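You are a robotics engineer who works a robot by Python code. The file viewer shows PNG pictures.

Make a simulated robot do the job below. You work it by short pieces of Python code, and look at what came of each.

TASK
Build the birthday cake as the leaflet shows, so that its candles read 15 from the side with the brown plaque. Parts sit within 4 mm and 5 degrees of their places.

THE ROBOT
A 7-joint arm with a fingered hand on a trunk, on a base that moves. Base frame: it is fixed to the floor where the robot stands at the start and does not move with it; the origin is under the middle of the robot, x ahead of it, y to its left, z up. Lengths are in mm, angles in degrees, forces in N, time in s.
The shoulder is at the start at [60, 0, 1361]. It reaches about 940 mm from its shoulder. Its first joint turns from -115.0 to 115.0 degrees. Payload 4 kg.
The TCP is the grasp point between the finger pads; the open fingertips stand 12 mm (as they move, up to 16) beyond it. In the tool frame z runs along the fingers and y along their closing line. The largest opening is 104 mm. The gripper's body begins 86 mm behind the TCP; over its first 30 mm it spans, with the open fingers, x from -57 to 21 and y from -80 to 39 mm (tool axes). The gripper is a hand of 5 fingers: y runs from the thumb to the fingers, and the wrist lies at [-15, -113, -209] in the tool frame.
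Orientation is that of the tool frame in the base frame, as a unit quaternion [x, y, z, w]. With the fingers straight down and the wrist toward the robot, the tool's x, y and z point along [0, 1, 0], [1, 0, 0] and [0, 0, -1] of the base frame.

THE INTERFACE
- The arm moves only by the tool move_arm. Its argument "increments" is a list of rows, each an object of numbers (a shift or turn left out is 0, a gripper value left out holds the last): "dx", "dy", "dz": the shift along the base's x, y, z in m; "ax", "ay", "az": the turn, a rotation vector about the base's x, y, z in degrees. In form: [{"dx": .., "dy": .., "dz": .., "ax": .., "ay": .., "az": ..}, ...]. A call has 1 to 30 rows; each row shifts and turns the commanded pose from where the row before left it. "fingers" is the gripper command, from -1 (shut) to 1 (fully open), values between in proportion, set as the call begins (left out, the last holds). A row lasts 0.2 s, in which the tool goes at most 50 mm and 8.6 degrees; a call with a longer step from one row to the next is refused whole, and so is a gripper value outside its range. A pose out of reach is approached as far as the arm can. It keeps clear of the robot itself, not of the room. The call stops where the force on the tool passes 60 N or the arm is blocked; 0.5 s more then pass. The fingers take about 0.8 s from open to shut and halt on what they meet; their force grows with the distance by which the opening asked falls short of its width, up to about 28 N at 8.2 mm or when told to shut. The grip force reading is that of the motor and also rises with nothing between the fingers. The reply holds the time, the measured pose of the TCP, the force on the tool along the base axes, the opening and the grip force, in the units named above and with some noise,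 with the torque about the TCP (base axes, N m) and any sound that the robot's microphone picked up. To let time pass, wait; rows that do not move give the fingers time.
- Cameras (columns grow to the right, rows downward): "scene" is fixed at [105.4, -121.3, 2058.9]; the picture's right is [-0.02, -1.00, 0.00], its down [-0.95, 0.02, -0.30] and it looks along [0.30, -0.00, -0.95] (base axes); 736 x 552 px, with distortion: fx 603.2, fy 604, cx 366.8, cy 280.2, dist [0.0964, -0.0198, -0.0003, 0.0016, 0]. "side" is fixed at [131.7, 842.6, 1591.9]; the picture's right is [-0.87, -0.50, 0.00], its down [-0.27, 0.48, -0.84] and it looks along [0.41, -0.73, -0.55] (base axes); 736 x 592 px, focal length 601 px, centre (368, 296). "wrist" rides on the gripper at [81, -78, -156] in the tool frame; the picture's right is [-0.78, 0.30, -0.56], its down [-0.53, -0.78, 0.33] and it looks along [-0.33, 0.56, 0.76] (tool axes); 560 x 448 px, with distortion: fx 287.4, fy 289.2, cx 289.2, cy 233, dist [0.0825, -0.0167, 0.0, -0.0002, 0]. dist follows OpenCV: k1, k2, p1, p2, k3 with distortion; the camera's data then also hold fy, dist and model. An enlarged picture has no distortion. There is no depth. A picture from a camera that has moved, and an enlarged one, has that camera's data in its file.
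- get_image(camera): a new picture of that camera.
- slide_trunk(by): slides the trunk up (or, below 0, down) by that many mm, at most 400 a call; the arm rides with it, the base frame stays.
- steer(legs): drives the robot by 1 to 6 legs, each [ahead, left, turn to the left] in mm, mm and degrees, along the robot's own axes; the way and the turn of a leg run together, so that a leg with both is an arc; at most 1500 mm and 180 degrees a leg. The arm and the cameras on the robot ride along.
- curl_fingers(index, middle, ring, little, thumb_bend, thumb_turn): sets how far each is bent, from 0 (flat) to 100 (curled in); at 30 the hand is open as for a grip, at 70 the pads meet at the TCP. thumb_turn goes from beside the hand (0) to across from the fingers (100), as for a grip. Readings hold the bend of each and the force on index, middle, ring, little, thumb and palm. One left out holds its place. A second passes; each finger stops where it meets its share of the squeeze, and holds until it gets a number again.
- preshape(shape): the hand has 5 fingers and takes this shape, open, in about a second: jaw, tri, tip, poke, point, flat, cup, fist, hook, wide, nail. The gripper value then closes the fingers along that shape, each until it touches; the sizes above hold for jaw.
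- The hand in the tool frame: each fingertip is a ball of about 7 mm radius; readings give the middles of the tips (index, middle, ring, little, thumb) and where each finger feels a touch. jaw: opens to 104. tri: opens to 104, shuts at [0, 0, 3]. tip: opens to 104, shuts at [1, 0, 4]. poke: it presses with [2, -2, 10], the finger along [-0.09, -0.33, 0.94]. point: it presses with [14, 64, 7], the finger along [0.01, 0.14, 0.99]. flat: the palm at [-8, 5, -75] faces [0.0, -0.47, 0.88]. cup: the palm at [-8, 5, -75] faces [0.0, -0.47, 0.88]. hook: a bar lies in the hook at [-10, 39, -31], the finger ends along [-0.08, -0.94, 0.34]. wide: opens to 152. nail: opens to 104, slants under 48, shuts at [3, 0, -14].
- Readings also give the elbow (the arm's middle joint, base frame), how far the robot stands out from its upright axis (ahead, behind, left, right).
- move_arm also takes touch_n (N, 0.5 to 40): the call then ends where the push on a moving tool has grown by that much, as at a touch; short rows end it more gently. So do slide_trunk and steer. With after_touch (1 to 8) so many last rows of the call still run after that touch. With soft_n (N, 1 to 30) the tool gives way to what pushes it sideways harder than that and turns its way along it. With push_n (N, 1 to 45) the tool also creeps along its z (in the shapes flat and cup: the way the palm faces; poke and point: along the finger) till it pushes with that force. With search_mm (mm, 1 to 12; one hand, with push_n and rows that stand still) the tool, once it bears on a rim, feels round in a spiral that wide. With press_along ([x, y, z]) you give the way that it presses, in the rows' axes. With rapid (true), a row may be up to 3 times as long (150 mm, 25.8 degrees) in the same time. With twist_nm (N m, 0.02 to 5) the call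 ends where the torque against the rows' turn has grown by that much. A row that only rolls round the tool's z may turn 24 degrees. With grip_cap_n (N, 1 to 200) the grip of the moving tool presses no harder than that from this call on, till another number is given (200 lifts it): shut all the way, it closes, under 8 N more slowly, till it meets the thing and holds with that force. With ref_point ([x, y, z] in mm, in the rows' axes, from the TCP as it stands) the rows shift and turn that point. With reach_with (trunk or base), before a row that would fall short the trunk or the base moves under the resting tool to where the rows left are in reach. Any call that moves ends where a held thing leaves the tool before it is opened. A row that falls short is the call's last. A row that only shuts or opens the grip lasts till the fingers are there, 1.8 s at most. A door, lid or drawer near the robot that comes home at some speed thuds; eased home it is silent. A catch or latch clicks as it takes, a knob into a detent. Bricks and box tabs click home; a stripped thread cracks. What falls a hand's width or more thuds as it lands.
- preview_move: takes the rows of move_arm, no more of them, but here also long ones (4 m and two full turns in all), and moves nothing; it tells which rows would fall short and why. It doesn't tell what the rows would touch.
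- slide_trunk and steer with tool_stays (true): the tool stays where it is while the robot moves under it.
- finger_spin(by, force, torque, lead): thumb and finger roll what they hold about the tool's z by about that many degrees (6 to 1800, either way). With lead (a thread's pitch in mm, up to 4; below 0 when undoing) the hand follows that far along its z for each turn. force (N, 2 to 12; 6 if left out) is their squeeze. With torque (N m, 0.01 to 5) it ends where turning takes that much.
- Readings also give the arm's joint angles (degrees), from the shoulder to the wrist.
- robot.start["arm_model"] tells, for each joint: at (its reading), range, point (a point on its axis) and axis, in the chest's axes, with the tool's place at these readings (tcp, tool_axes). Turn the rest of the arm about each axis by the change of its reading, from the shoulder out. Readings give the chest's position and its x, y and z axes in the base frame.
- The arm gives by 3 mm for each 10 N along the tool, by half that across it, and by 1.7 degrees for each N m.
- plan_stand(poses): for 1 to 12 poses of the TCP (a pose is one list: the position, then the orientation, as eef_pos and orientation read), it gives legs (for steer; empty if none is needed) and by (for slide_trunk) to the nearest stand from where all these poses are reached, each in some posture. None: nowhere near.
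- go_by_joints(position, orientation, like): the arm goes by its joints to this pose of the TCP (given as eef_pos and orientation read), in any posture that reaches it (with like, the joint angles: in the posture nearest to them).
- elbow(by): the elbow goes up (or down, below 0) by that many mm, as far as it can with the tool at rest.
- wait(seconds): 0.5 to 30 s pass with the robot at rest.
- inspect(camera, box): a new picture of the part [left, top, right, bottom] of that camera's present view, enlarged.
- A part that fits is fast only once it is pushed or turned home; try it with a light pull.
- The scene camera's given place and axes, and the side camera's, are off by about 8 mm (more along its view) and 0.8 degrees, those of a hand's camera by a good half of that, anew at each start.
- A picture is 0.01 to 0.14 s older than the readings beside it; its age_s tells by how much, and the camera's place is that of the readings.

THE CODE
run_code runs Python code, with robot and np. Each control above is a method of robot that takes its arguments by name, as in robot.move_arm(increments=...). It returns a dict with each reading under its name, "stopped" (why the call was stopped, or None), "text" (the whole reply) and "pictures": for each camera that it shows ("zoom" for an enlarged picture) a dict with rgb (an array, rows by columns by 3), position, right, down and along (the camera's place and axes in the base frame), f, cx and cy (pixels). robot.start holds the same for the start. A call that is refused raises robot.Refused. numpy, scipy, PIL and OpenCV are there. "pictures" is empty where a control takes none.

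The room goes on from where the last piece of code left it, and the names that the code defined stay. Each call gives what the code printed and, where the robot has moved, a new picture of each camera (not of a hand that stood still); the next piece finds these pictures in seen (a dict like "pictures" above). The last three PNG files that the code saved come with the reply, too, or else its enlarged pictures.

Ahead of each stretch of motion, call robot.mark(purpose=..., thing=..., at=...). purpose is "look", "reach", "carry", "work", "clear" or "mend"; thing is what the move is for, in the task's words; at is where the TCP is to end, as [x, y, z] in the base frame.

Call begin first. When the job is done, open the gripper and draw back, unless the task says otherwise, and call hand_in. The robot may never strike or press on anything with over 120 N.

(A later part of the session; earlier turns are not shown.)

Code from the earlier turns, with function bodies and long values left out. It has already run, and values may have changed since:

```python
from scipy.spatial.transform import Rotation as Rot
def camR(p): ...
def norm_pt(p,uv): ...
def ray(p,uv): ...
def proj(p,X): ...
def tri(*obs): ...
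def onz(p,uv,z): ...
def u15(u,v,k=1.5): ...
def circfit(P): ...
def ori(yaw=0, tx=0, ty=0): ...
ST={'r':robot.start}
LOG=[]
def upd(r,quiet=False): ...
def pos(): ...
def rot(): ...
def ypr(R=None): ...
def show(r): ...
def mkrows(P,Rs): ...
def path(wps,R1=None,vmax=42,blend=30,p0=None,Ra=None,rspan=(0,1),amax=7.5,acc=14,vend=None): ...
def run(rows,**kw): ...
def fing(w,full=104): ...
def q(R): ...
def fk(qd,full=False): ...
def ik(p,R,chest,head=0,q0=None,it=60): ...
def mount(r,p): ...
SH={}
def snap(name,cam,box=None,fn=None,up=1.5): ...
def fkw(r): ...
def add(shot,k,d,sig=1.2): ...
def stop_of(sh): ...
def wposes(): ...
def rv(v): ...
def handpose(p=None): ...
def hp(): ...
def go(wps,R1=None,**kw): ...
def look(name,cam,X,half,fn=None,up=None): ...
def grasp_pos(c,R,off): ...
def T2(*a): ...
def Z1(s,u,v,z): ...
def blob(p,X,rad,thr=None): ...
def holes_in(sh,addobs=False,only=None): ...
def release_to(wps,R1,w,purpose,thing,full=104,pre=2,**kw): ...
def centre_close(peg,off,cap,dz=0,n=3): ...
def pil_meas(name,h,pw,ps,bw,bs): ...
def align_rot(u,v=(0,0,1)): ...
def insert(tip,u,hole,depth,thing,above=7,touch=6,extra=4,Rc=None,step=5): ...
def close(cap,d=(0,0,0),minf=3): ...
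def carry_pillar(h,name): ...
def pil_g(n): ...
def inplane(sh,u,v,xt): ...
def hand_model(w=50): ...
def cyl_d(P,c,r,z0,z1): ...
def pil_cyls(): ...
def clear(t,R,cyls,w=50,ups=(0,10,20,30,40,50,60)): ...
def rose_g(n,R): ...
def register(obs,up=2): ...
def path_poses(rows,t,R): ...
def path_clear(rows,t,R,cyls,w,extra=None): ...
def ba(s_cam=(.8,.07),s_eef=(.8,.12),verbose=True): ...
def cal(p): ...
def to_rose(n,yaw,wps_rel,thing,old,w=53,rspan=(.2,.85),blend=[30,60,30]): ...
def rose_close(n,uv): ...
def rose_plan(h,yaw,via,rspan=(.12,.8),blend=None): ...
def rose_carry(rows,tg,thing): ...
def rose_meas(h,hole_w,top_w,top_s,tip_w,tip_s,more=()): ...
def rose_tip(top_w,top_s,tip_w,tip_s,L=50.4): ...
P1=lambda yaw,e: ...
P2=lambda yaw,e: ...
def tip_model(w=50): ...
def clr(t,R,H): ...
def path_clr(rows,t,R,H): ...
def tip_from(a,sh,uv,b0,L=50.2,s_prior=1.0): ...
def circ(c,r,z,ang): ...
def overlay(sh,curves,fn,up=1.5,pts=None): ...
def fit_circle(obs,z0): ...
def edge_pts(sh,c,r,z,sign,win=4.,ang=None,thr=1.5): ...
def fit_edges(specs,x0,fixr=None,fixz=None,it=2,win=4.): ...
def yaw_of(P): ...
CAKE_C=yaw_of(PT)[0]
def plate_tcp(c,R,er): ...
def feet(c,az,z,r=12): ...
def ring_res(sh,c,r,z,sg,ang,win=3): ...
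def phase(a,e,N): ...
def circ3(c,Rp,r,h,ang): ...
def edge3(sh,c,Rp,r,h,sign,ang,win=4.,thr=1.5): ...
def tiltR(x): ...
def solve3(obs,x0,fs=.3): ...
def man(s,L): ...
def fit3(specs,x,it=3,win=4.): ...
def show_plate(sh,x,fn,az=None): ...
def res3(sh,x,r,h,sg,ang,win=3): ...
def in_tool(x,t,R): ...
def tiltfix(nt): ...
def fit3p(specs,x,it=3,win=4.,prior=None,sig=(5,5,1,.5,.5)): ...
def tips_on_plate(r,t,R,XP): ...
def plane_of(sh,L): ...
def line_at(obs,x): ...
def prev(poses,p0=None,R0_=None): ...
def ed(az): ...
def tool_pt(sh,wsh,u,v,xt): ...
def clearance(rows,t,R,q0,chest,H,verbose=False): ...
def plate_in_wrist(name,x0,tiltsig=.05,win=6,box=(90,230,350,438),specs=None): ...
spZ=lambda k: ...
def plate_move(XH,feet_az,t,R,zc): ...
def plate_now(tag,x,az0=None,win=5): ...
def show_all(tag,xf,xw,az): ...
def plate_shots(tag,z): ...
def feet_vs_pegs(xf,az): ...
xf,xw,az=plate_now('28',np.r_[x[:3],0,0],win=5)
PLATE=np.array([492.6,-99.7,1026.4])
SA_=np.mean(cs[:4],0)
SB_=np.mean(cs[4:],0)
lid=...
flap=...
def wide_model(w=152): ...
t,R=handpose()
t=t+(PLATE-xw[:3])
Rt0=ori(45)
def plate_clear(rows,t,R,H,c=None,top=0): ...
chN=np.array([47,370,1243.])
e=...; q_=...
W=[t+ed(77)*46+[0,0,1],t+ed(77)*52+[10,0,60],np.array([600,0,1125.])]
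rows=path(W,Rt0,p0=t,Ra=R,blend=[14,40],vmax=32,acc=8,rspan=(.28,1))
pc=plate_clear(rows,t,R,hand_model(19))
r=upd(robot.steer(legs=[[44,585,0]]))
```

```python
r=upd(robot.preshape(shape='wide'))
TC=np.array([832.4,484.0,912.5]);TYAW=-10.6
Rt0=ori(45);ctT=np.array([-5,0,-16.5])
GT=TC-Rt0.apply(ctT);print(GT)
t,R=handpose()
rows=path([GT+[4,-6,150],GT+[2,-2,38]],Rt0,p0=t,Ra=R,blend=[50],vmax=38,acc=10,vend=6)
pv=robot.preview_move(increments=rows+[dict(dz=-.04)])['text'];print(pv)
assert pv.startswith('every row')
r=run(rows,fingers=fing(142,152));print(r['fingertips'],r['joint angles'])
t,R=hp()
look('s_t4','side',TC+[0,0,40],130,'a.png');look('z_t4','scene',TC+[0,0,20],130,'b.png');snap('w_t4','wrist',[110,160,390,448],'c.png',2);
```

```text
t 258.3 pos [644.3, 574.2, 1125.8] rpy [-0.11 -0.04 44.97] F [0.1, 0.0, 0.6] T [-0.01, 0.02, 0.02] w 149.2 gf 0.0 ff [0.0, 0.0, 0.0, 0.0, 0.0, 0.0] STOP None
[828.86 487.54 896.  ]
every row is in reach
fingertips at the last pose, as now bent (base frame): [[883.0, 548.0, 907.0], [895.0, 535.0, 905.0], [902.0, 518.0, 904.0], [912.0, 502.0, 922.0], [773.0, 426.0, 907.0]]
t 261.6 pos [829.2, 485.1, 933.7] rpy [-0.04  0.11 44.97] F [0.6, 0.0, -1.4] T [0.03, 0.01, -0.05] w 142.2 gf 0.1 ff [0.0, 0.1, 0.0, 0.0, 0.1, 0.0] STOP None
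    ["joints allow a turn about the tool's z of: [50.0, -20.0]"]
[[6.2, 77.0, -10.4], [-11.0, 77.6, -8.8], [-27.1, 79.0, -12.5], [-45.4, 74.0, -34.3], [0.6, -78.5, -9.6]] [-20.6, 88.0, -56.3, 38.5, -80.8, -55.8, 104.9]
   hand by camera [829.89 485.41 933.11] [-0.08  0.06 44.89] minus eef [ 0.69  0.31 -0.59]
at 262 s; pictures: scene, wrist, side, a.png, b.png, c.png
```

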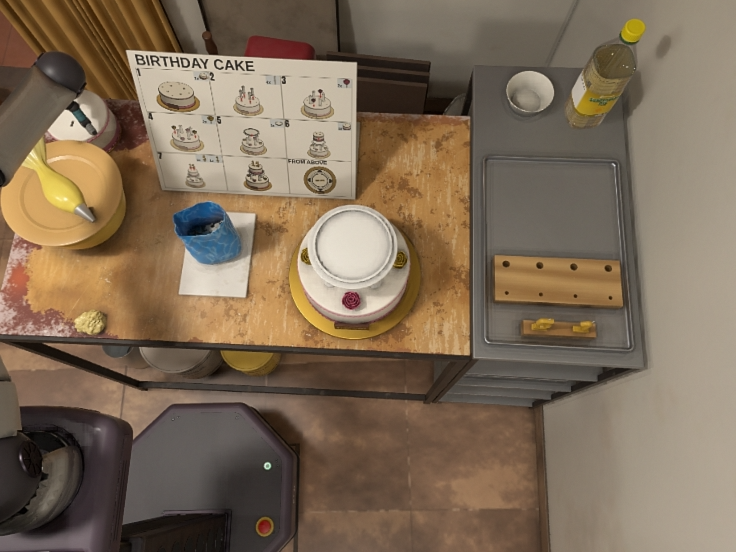

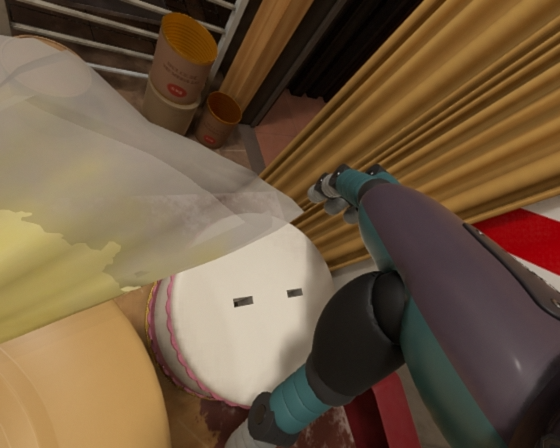

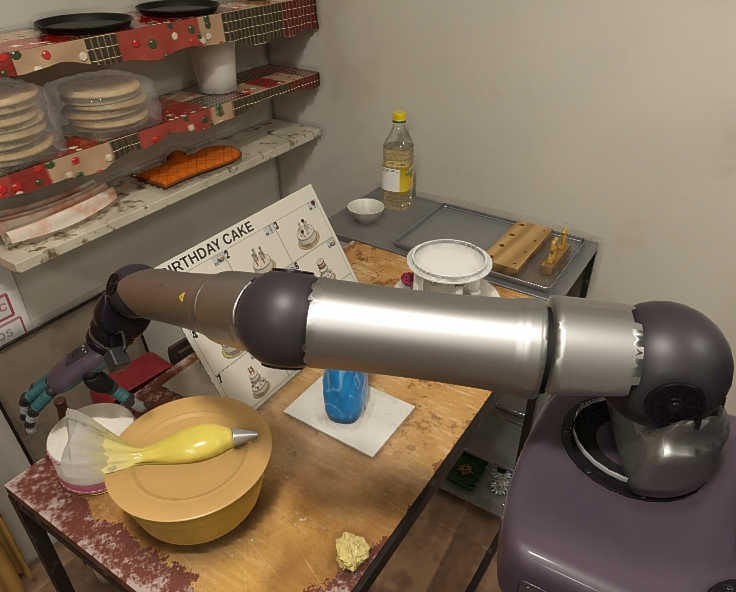

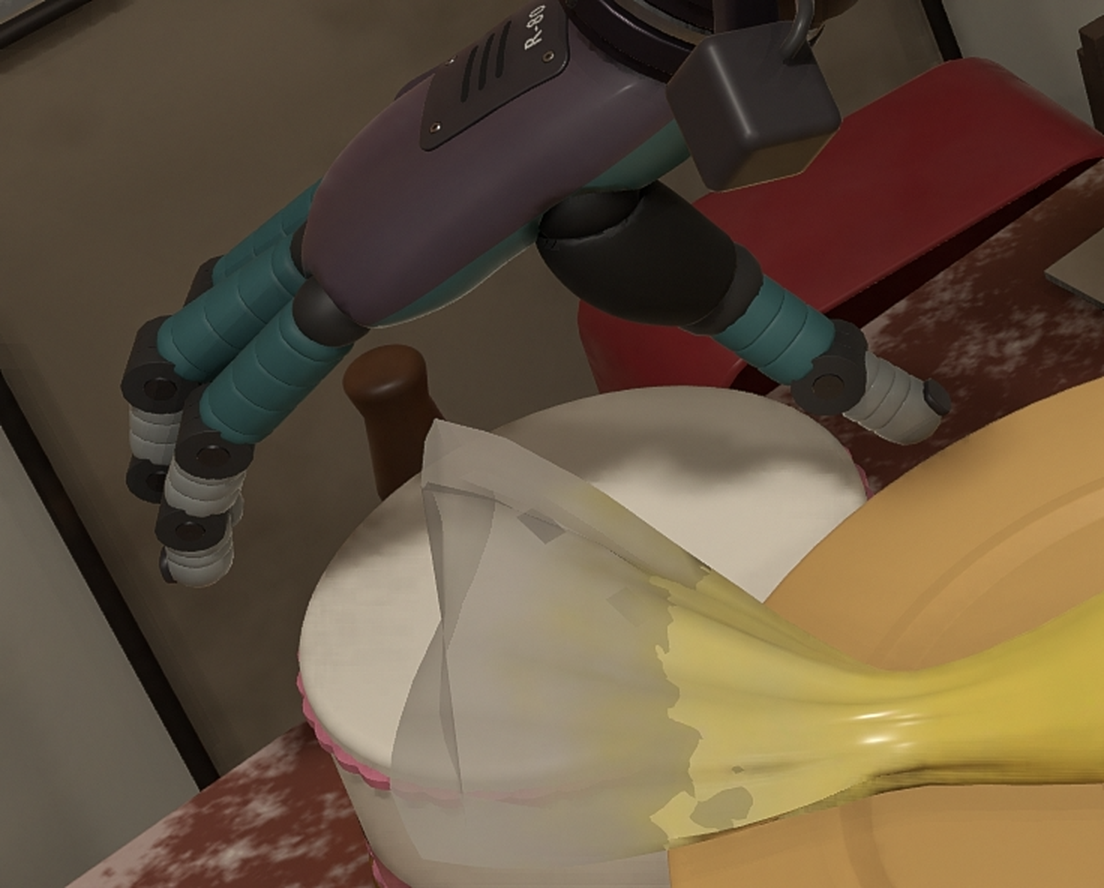

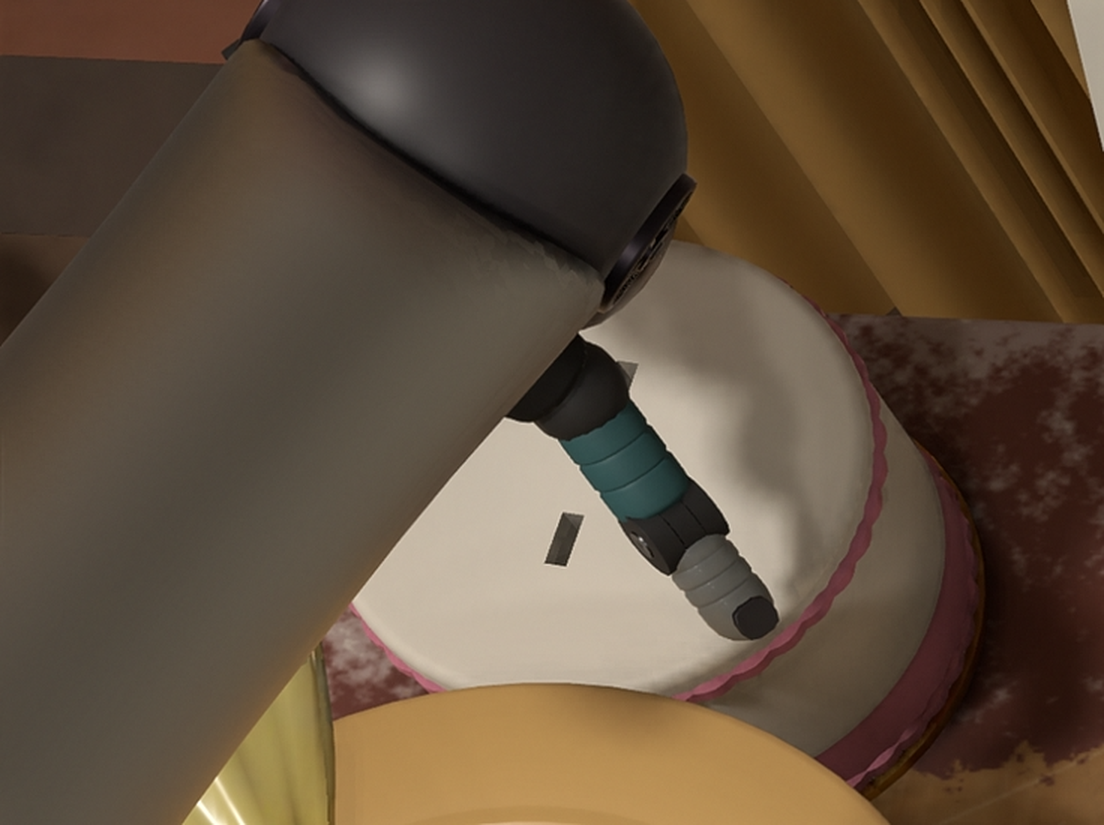

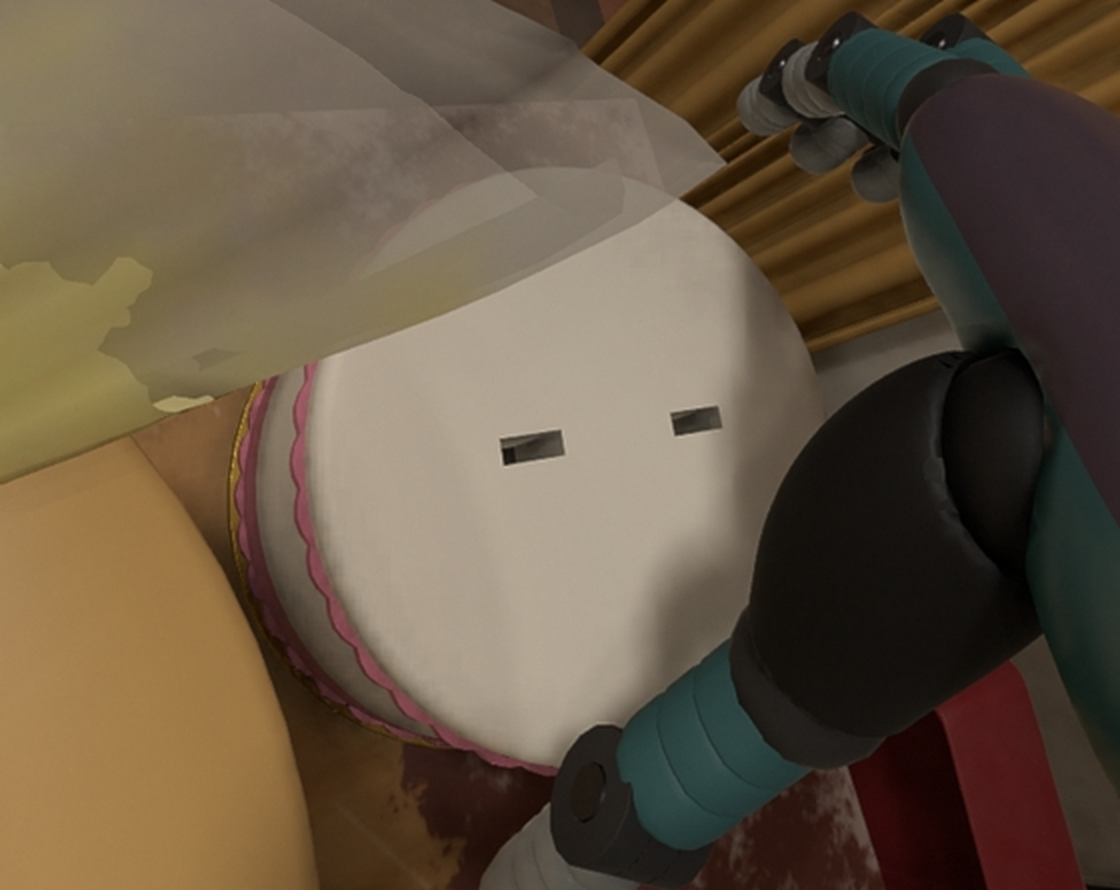

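```python
SA_[2]=SB_[2]=912.5
register([('w_t4',SB_,(532.3,447.3)),('w_t4',SA_,(696,420.8))])
t,R=handpose(SH['w_t4']);print(t,R.inv().apply(TC-t))
print(T2(('w_t4',532.3,447.3),('z_t1',508,356)),T2(('w_t4',696,420.8),('z_t1',556.8,221)))
fl=T2(('w_t4',726,163),('s_t4',437,420),('z_t2',176,94));print('flap',fl,R.inv().apply(fl[0]-GT))
for nm,a in dict(tMCP=(735,285,10),tIP=(828,385,9),ttip=(905,413,0),iPIP=(213,455,17),iDIP=(190,532,14),itip=(200,558,6),mPIP=(160,387,-2),mDIP=(152,482,-3)).items(): print(nm,tool_pt('s_t4','w_t4',*a))
for nm,a in dict(tMCP=(790,265,10),tIP=(852,380,9),ttip=(912,457,0),iDIP=(235,315,15),itip=(217,368,8)).items(): print('143.6',nm,tool_pt('s_pl5','w_pl5',*a))
for nm,a in dict(tIP=(890,441,9),ttip=(983,512,0),iDIP=(175,346,14),itip=(158,403,6)).items(): print('152',nm,tool_pt('s_pl6','w_pl6',*a))
```

```text
hand shift [-0.07 -1.46  0.6 ] prior [-0.31 -0.14  0.27] res [np.float64(0.06), np.float64(0.18)]
[829.82 483.95 933.7 ] [-1.76  1.88 21.2 ]
(array([811.66, 487.86, 912.38]), array([0.07, 0.07])) (array([853.26, 480.31, 912.03]), array([0.04, 0.04]))
flap (array([810.63, 515.82, 997.46]), array([0.22, 0.6 , 0.45])) [  32.77    6.94 -101.51]
tMCP [ 10.  -51.7 -66.6]
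tIP [  9.  -64.3 -31.3]
ttip [ -0.  -77.  -10.7]
iPIP [ 17.   62.4 -49.5]
iDIP [ 14.   74.6 -25.7]
itip [  6.   78.3 -10.5]
mPIP [ -2.   74.9 -56. ]
mDIP [ -3.   85.  -27.9]
143.6 tMCP [ 10.  -48.1 -53.5]
143.6 tIP [  9.  -64.7 -28.6]
143.6 ttip [  0.  -79.4  -9.2]
143.6 iDIP [ 15.   73.4 -25.6]
143.6 itip [ 8.  77.8 -9.8]
152 tIP [  9.  -65.7 -30.6]
152 ttip [  0. -85. -15.]
152 iDIP [ 14.   77.6 -30.9]
152 itip [  6.   81.5 -15.1]
at 262 s; pictures: none, as the robot has not moved
```

```python
print(pos(), ypr(), GT, TC)
```

```text
[829.2 485.1 933.7] [-0.04  0.11 44.97] [828.86 487.54 896.  ] [832.4 484.  912.5]
at 262 s; pictures: none, as the robot has not moved
```

```python
from PIL import Image
a=snap('c_w','wrist');b=snap('c_s','side');c=snap('c_sc','scene')
Image.fromarray(a['rgb']).resize((1120,896),Image.LANCZOS).save('/tmp/a.png')
look('c_s2','side',TC,200,'/tmp/b.png')
Image.fromarray(c['rgb']).resize((1104,828),Image.LANCZOS).save('/tmp/c.png')
print(LOG[-1]['text'])
```

```text
time: 261.6
eef_pos: [829.2, 485.1, 933.7]
orientation: [0.383, 0.924, -0.001, 0.0]
ft_force: [0.6, 0.0, -1.4]
ft_torque: [0.03, 0.01, -0.05]
gripper_width: 142.2
gripper_force: 0.1
shape: wide
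bend: [18.0, 19.0, 17.0, 4.0, 0.0, 100.0]
finger forces: [0.0, 0.1, 0.0, 0.0, 0.1, 0.0]
fingertips: [[6.2, 77.0, -10.4], [-11.0, 77.6, -8.8], [-27.1, 79.0, -12.5], [-45.4, 74.0, -34.3], [0.6, -78.5, -9.6]]
joint angles: [-20.6, 88.0, -56.3, 38.5, -80.8, -55.8, 104.9]
elbow: [434.0, 467.2, 1255.6]
joints allow a turn about the tool's z of: [50.0, -20.0]
trunk travel left (down, up): [-824.0, 166.0]
robot x, y, heading: [43.1, 343.7, -0.1]
stands out: [879.0, 276.0, 276.0, 276.0]
chest position: [48.8, 346.6, 1244.2]
chest axes: [[1.0, -0.0024, -0.0024], [0.0024, 1.0, -0.0012], [0.0024, 0.0012, 1.0]]
at 262 s; pictures: a.png, b.png, c.png
```

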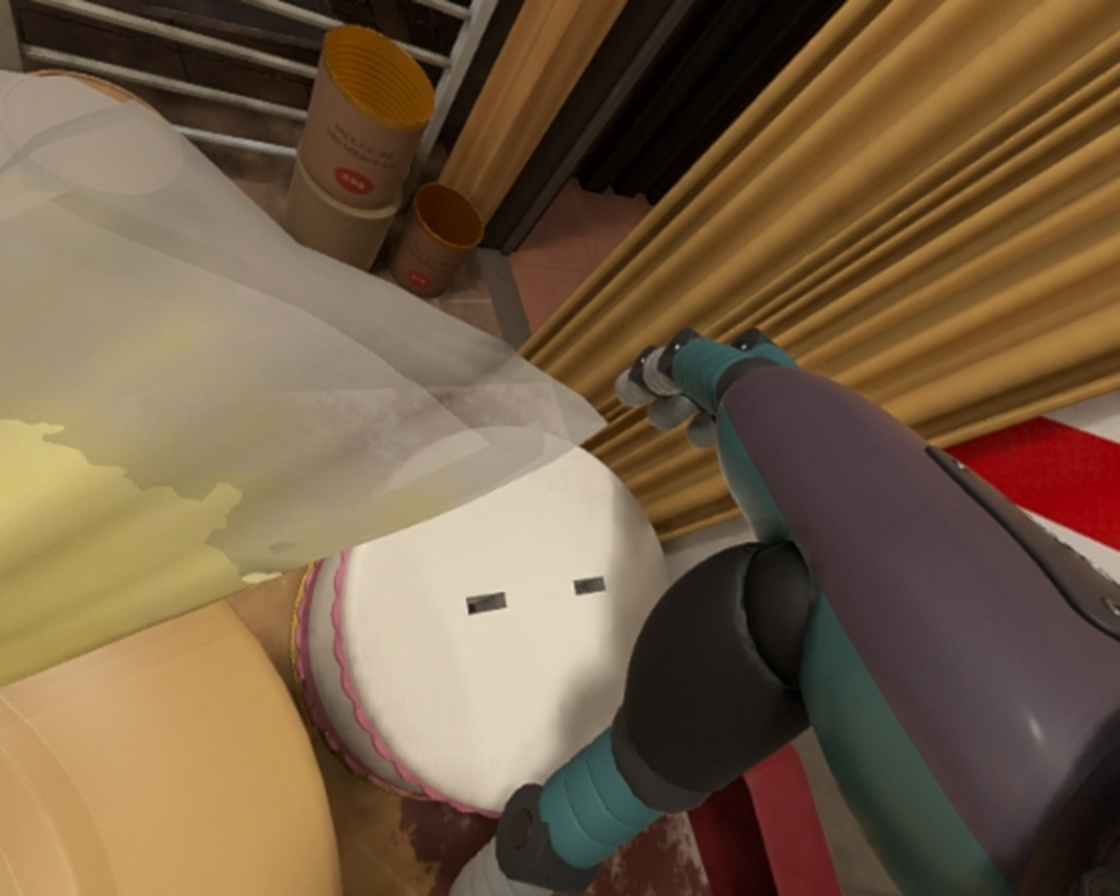

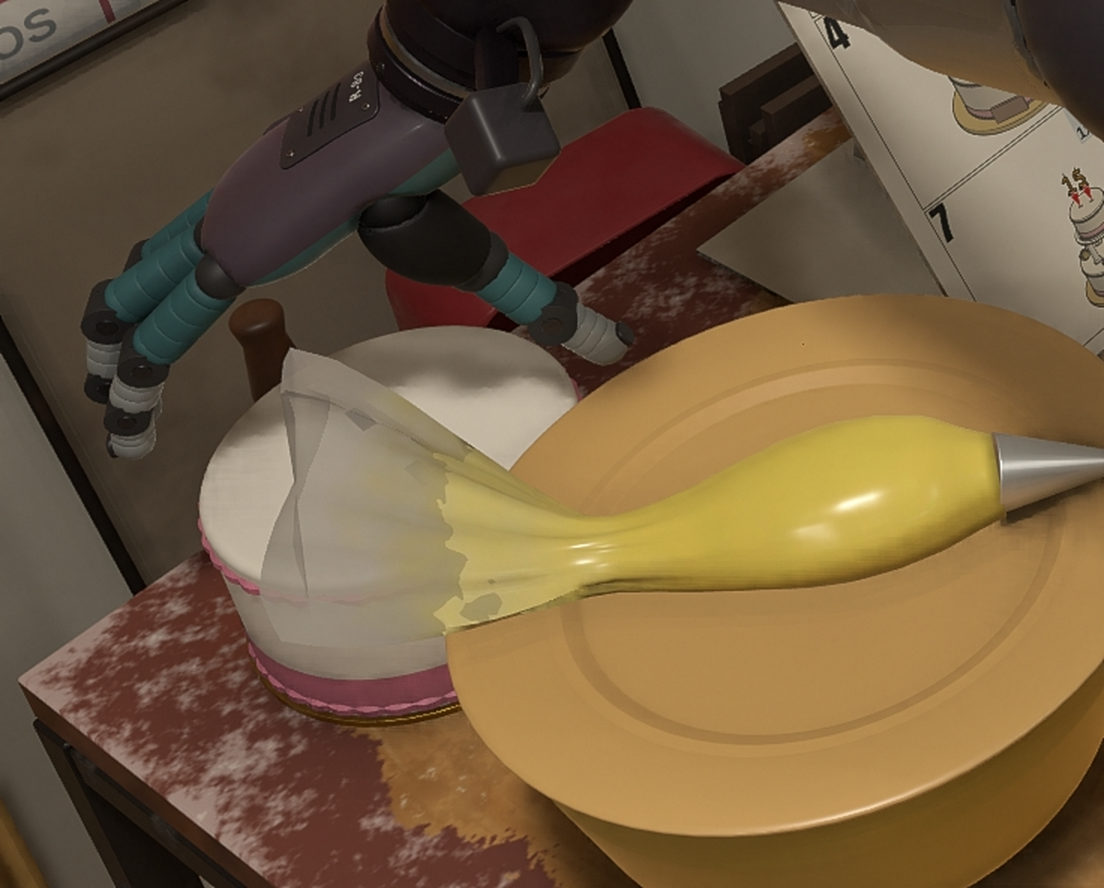

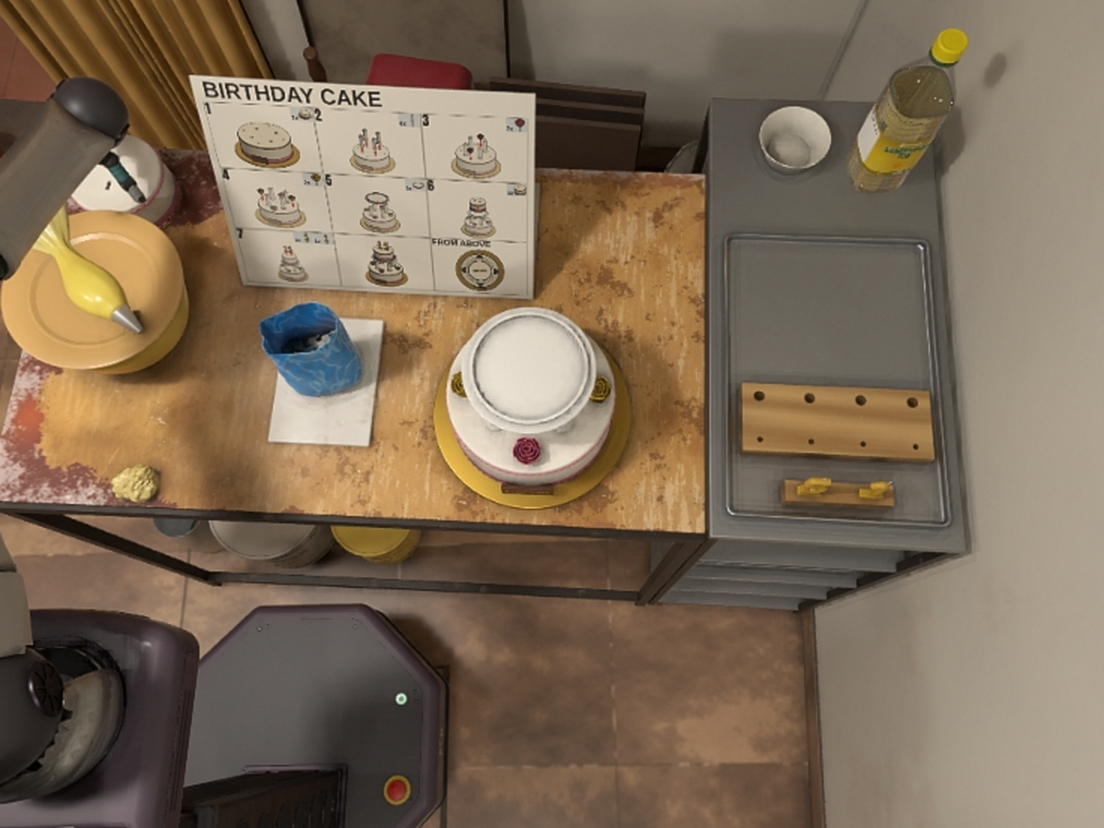

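```python
robot.mark(purpose='reach',thing='top tier',at=list(map(float,GT)))
t0=np.array([829.8,484.0,933.7])
rows=path([t0+(GT-t0)*np.array([1,1,.45]),GT],Rt0,p0=t0,Ra=rot(),vmax=12,acc=6,blend=10)
r=run(rows,touch_n=7)
print(r['stopped'],pos(),r['ft_force'],r['finger forces'])
if not r['stopped'] and max(r['finger forces'])<1.5:
    r=run([{}]*5,fingers=fing(117,152),grip_cap_n=26)
    print(r['text'])
a=snap('w_g1','wrist');Image.fromarray(a['rgb']).resize((1120,896),Image.LANCZOS).save('/tmp/a.png')
look('s_g1','side',TC,130,'/tmp/b.png')
look('c_g1','scene',TC,130,'/tmp/c.png');
```

```text
t 263.8 pos [829.2, 488.7, 895.6] rpy [-0.04  0.11 44.97] F [0.6, 0.2, 0.2] T [0.01, 0.01, 0.03] w 142.2 gf 0.0 ff [0.0, 0.1, 0.0, 0.0, 0.2, 0.0] STOP None
    ["joints allow a turn about the tool's z of: [50.0, -10.0]"]
None [829.2 488.7 895.6] [0.6, 0.2, 0.2] [0.0, 0.1, 0.0, 0.0, 0.2, 0.0]
t 265.7 pos [828.6, 487.0, 895.8] rpy [-0.02 -0.26 44.97] F [-2.4, -3.1, 0.3] T [0.18, -0.1, 0.0] w 125.5 gf 13.2 ff [7.0, 1.9, 2.2, 0.0, 13.7, 0.0] STOP None
    ['mean force: [-1.39, -1.47, 0.94]', 'touch: [[6.3, 63.4, -16.3], [-10.5, 64.6, -1.7], [-25.9, 60.8, -7.3], -, [0.6, -63.1, -16.4]]', "joints allow a turn about the tool's z of: [50.0, -10.0]"]
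time: 265.7
eef_pos: [828.6, 487.0, 895.8]
orientation: [0.383, 0.924, 0.002, 0.001]
ft_force: [-2.4, -3.1, 0.3]
mean force: [-1.39, -1.47, 0.94]
ft_torque: [0.18, -0.1, 0.0]
gripper_width: 125.5
gripper_force: 13.2
shape: wide
bend: [23.0, 24.0, 26.0, 22.0, 0.0, 100.0]
finger forces: [7.0, 1.9, 2.2, 0.0, 13.7, 0.0]
fingertips: [[6.0, 70.4, -5.1], [-10.7, 69.8, -3.1], [-29.0, 65.5, -4.1], [-43.1, 63.4, -23.6], [1.5, -67.5, -3.9]]
touch: [[6.3, 63.4, -16.3], [-10.5, 64.6, -1.7], [-25.9, 60.8, -7.3], -, [0.6, -63.1, -16.4]]
joint angles: [-19.4, 91.9, -55.1, 35.4, -79.6, -53.0, 104.1]
elbow: [434.8, 462.0, 1230.0]
joints allow a turn about the tool's z of: [50.0, -10.0]
trunk travel left (down, up): [-824.0, 166.0]
robot x, y, heading: [43.1, 343.7, -0.1]
stands out: [869.0, 276.0, 276.0, 276.0]
chest position: [48.4, 346.1, 1244.2]
chest axes: [[1.0, -0.0025, -0.0021], [0.0025, 1.0, -0.0008], [0.0021, 0.0008, 1.0]]
at 266 s; pictures: scene, wrist, side, a.png, b.png, c.png
```

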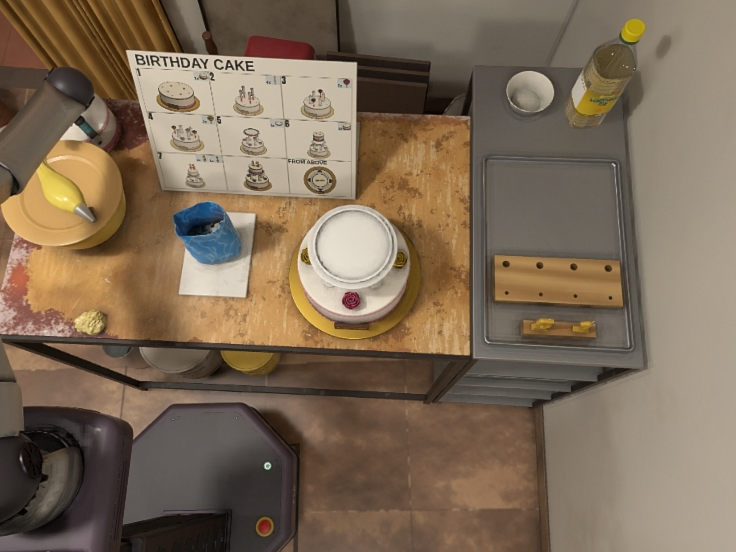

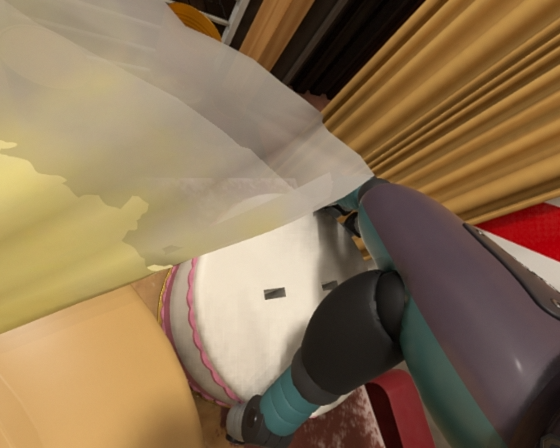

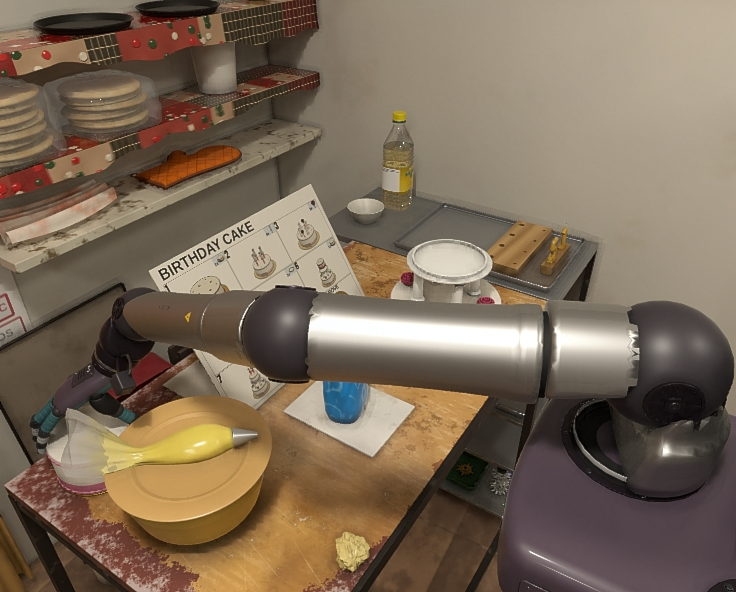

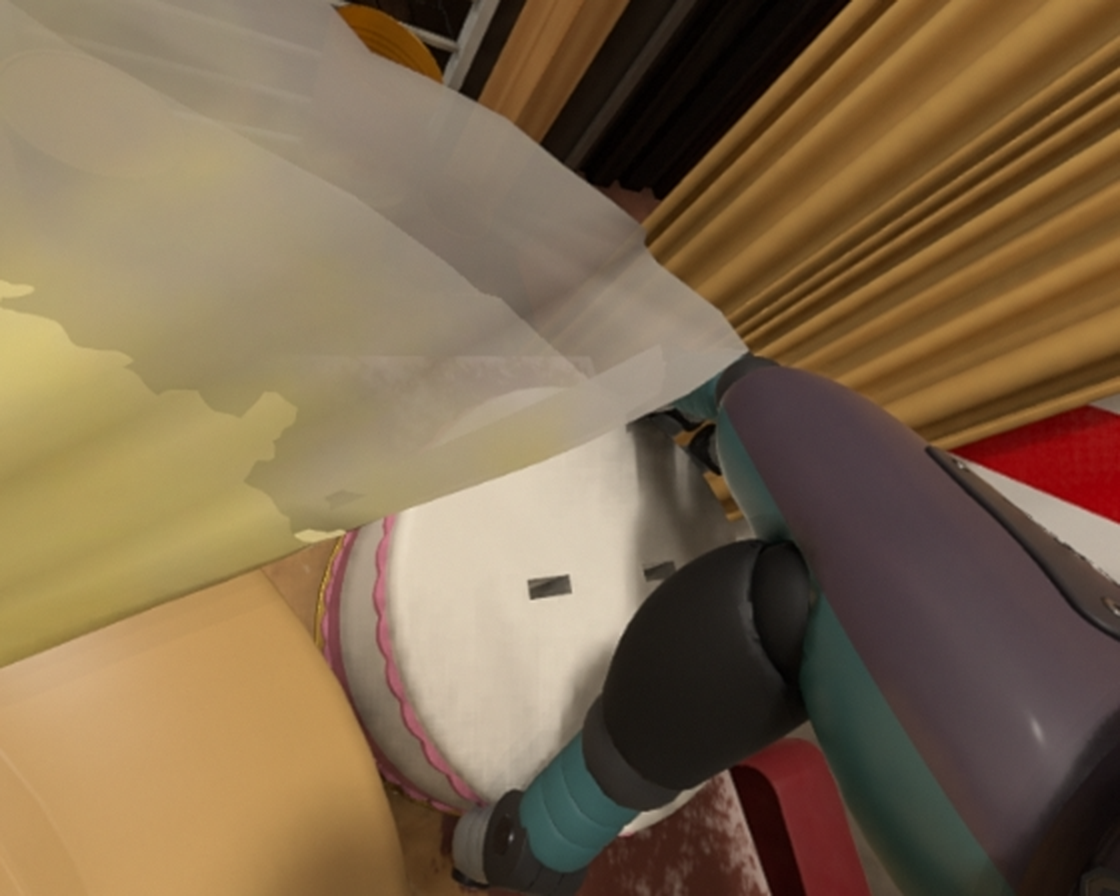

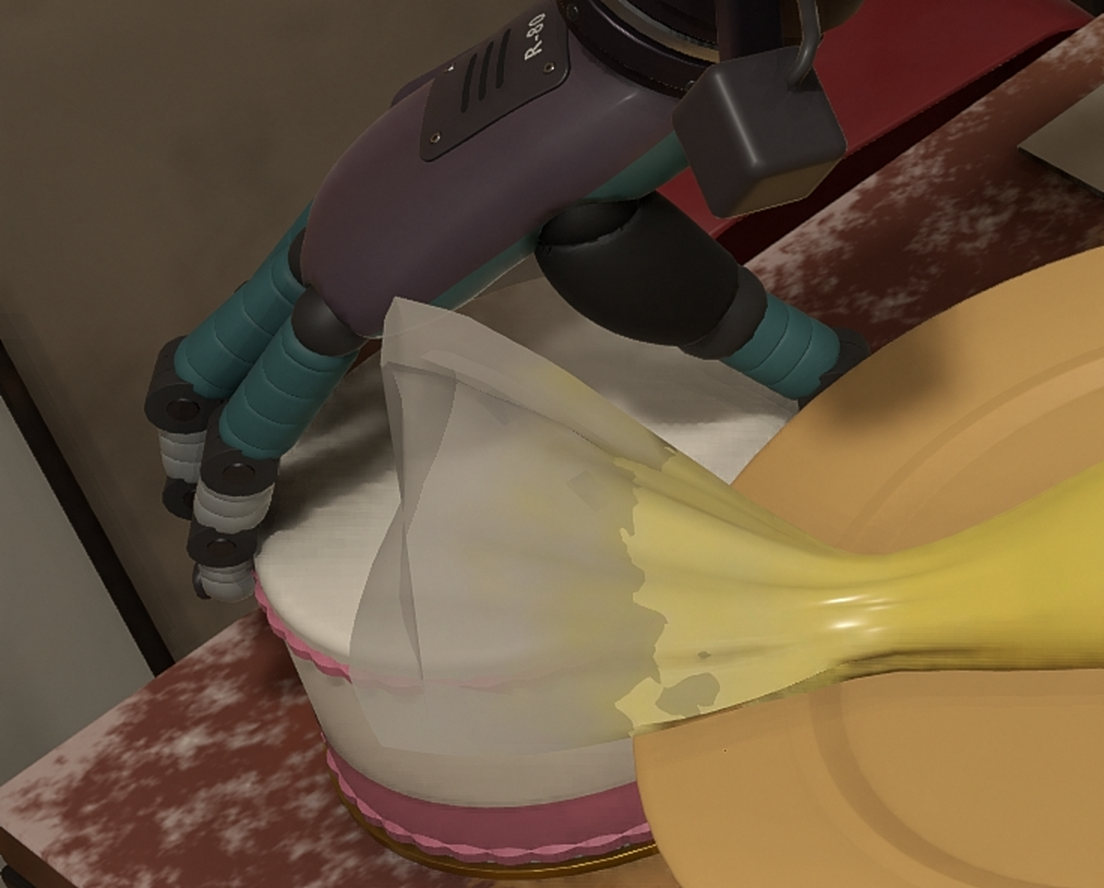

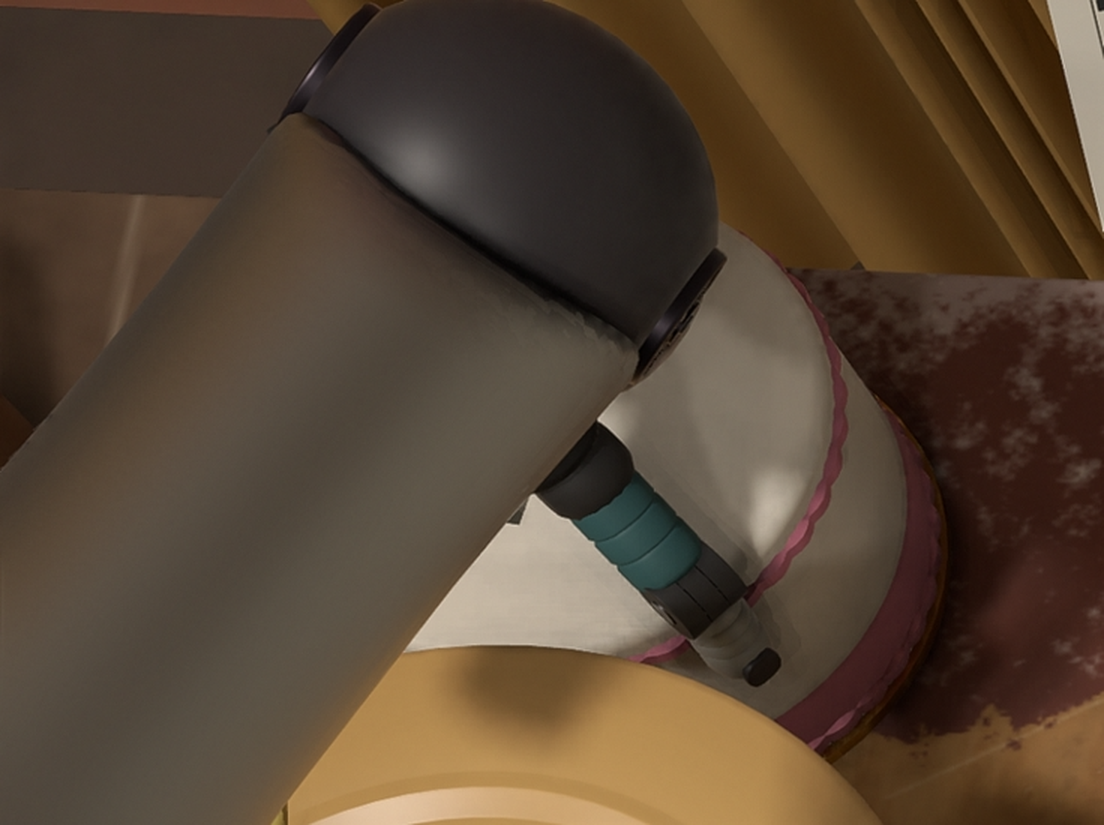

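```python
robot.mark(purpose='carry',thing='top tier',at=[float(PLATE[0]),float(PLATE[1]),1077.0])
snap('w_g1z','wrist',[220,240,380,368],'/tmp/a.png',2)
p=pos()
rows=path([p+[0,-4,15]],Rt0,p0=p,Ra=rot(),vmax=8,acc=4)
r=run(rows+[{}]*2)
print(r['text'])
snap('w_g2z','wrist',[220,240,380,368],'/tmp/b.png',2)
look('s_g2','side',TC,130,'/tmp/c.png');
```

```text
t 267.5 pos [829.2, 483.1, 910.1] rpy [-0.09  0.21 44.97] F [-0.4, -0.2, -6.0] T [0.0, 0.03, 0.01] w 125.1 gf 26.2 ff [14.8, 5.8, 3.7, 0.1, 23.9, 0.0] STOP None
    ['mean force: [-0.59, 0.14, -5.34]', 'touch: [[6.0, 63.7, -13.3], [-10.9, 63.5, -1.9], [-25.9, 59.7, -7.2], -, [-0.4, -62.2, -14.6]]', "joints allow a turn about the tool's z of: [50.0, -10.0]"]
time: 267.5
eef_pos: [829.2, 483.1, 910.1]
orientation: [0.383, 0.924, -0.002, 0.0]
ft_force: [-0.4, -0.2, -6.0]
mean force: [-0.59, 0.14, -5.34]
ft_torque: [0.0, 0.03, 0.01]
gripper_width: 125.1
gripper_force: 26.2
shape: wide
bend: [25.0, 25.0, 26.0, 22.0, 0.0, 98.0]
finger forces: [14.8, 5.8, 3.7, 0.1, 23.9, 0.0]
fingertips: [[5.7, 68.8, -3.8], [-11.0, 69.6, -3.0], [-27.2, 64.9, -3.4], [-43.1, 63.4, -23.6], [1.4, -68.6, -3.2]]
touch: [[6.0, 63.7, -13.3], [-10.9, 63.5, -1.9], [-25.9, 59.7, -7.2], -, [-0.4, -62.2, -14.6]]
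joint angles: [-19.8, 90.1, -55.5, 37.3, -80.1, -54.3, 103.9]
elbow: [433.8, 462.0, 1244.3]
joints allow a turn about the tool's z of: [50.0, -10.0]
trunk travel left (down, up): [-824.0, 166.0]
robot x, y, heading: [43.1, 343.7, -0.1]
stands out: [869.0, 276.0, 276.0, 276.0]
chest position: [49.2, 345.2, 1243.1]
chest axes: [[1.0, -0.0024, -0.003], [0.0024, 1.0, -0.0012], [0.003, 0.0012, 1.0]]
at 268 s; pictures: scene, wrist, side, a.png, b.png, c.png
```

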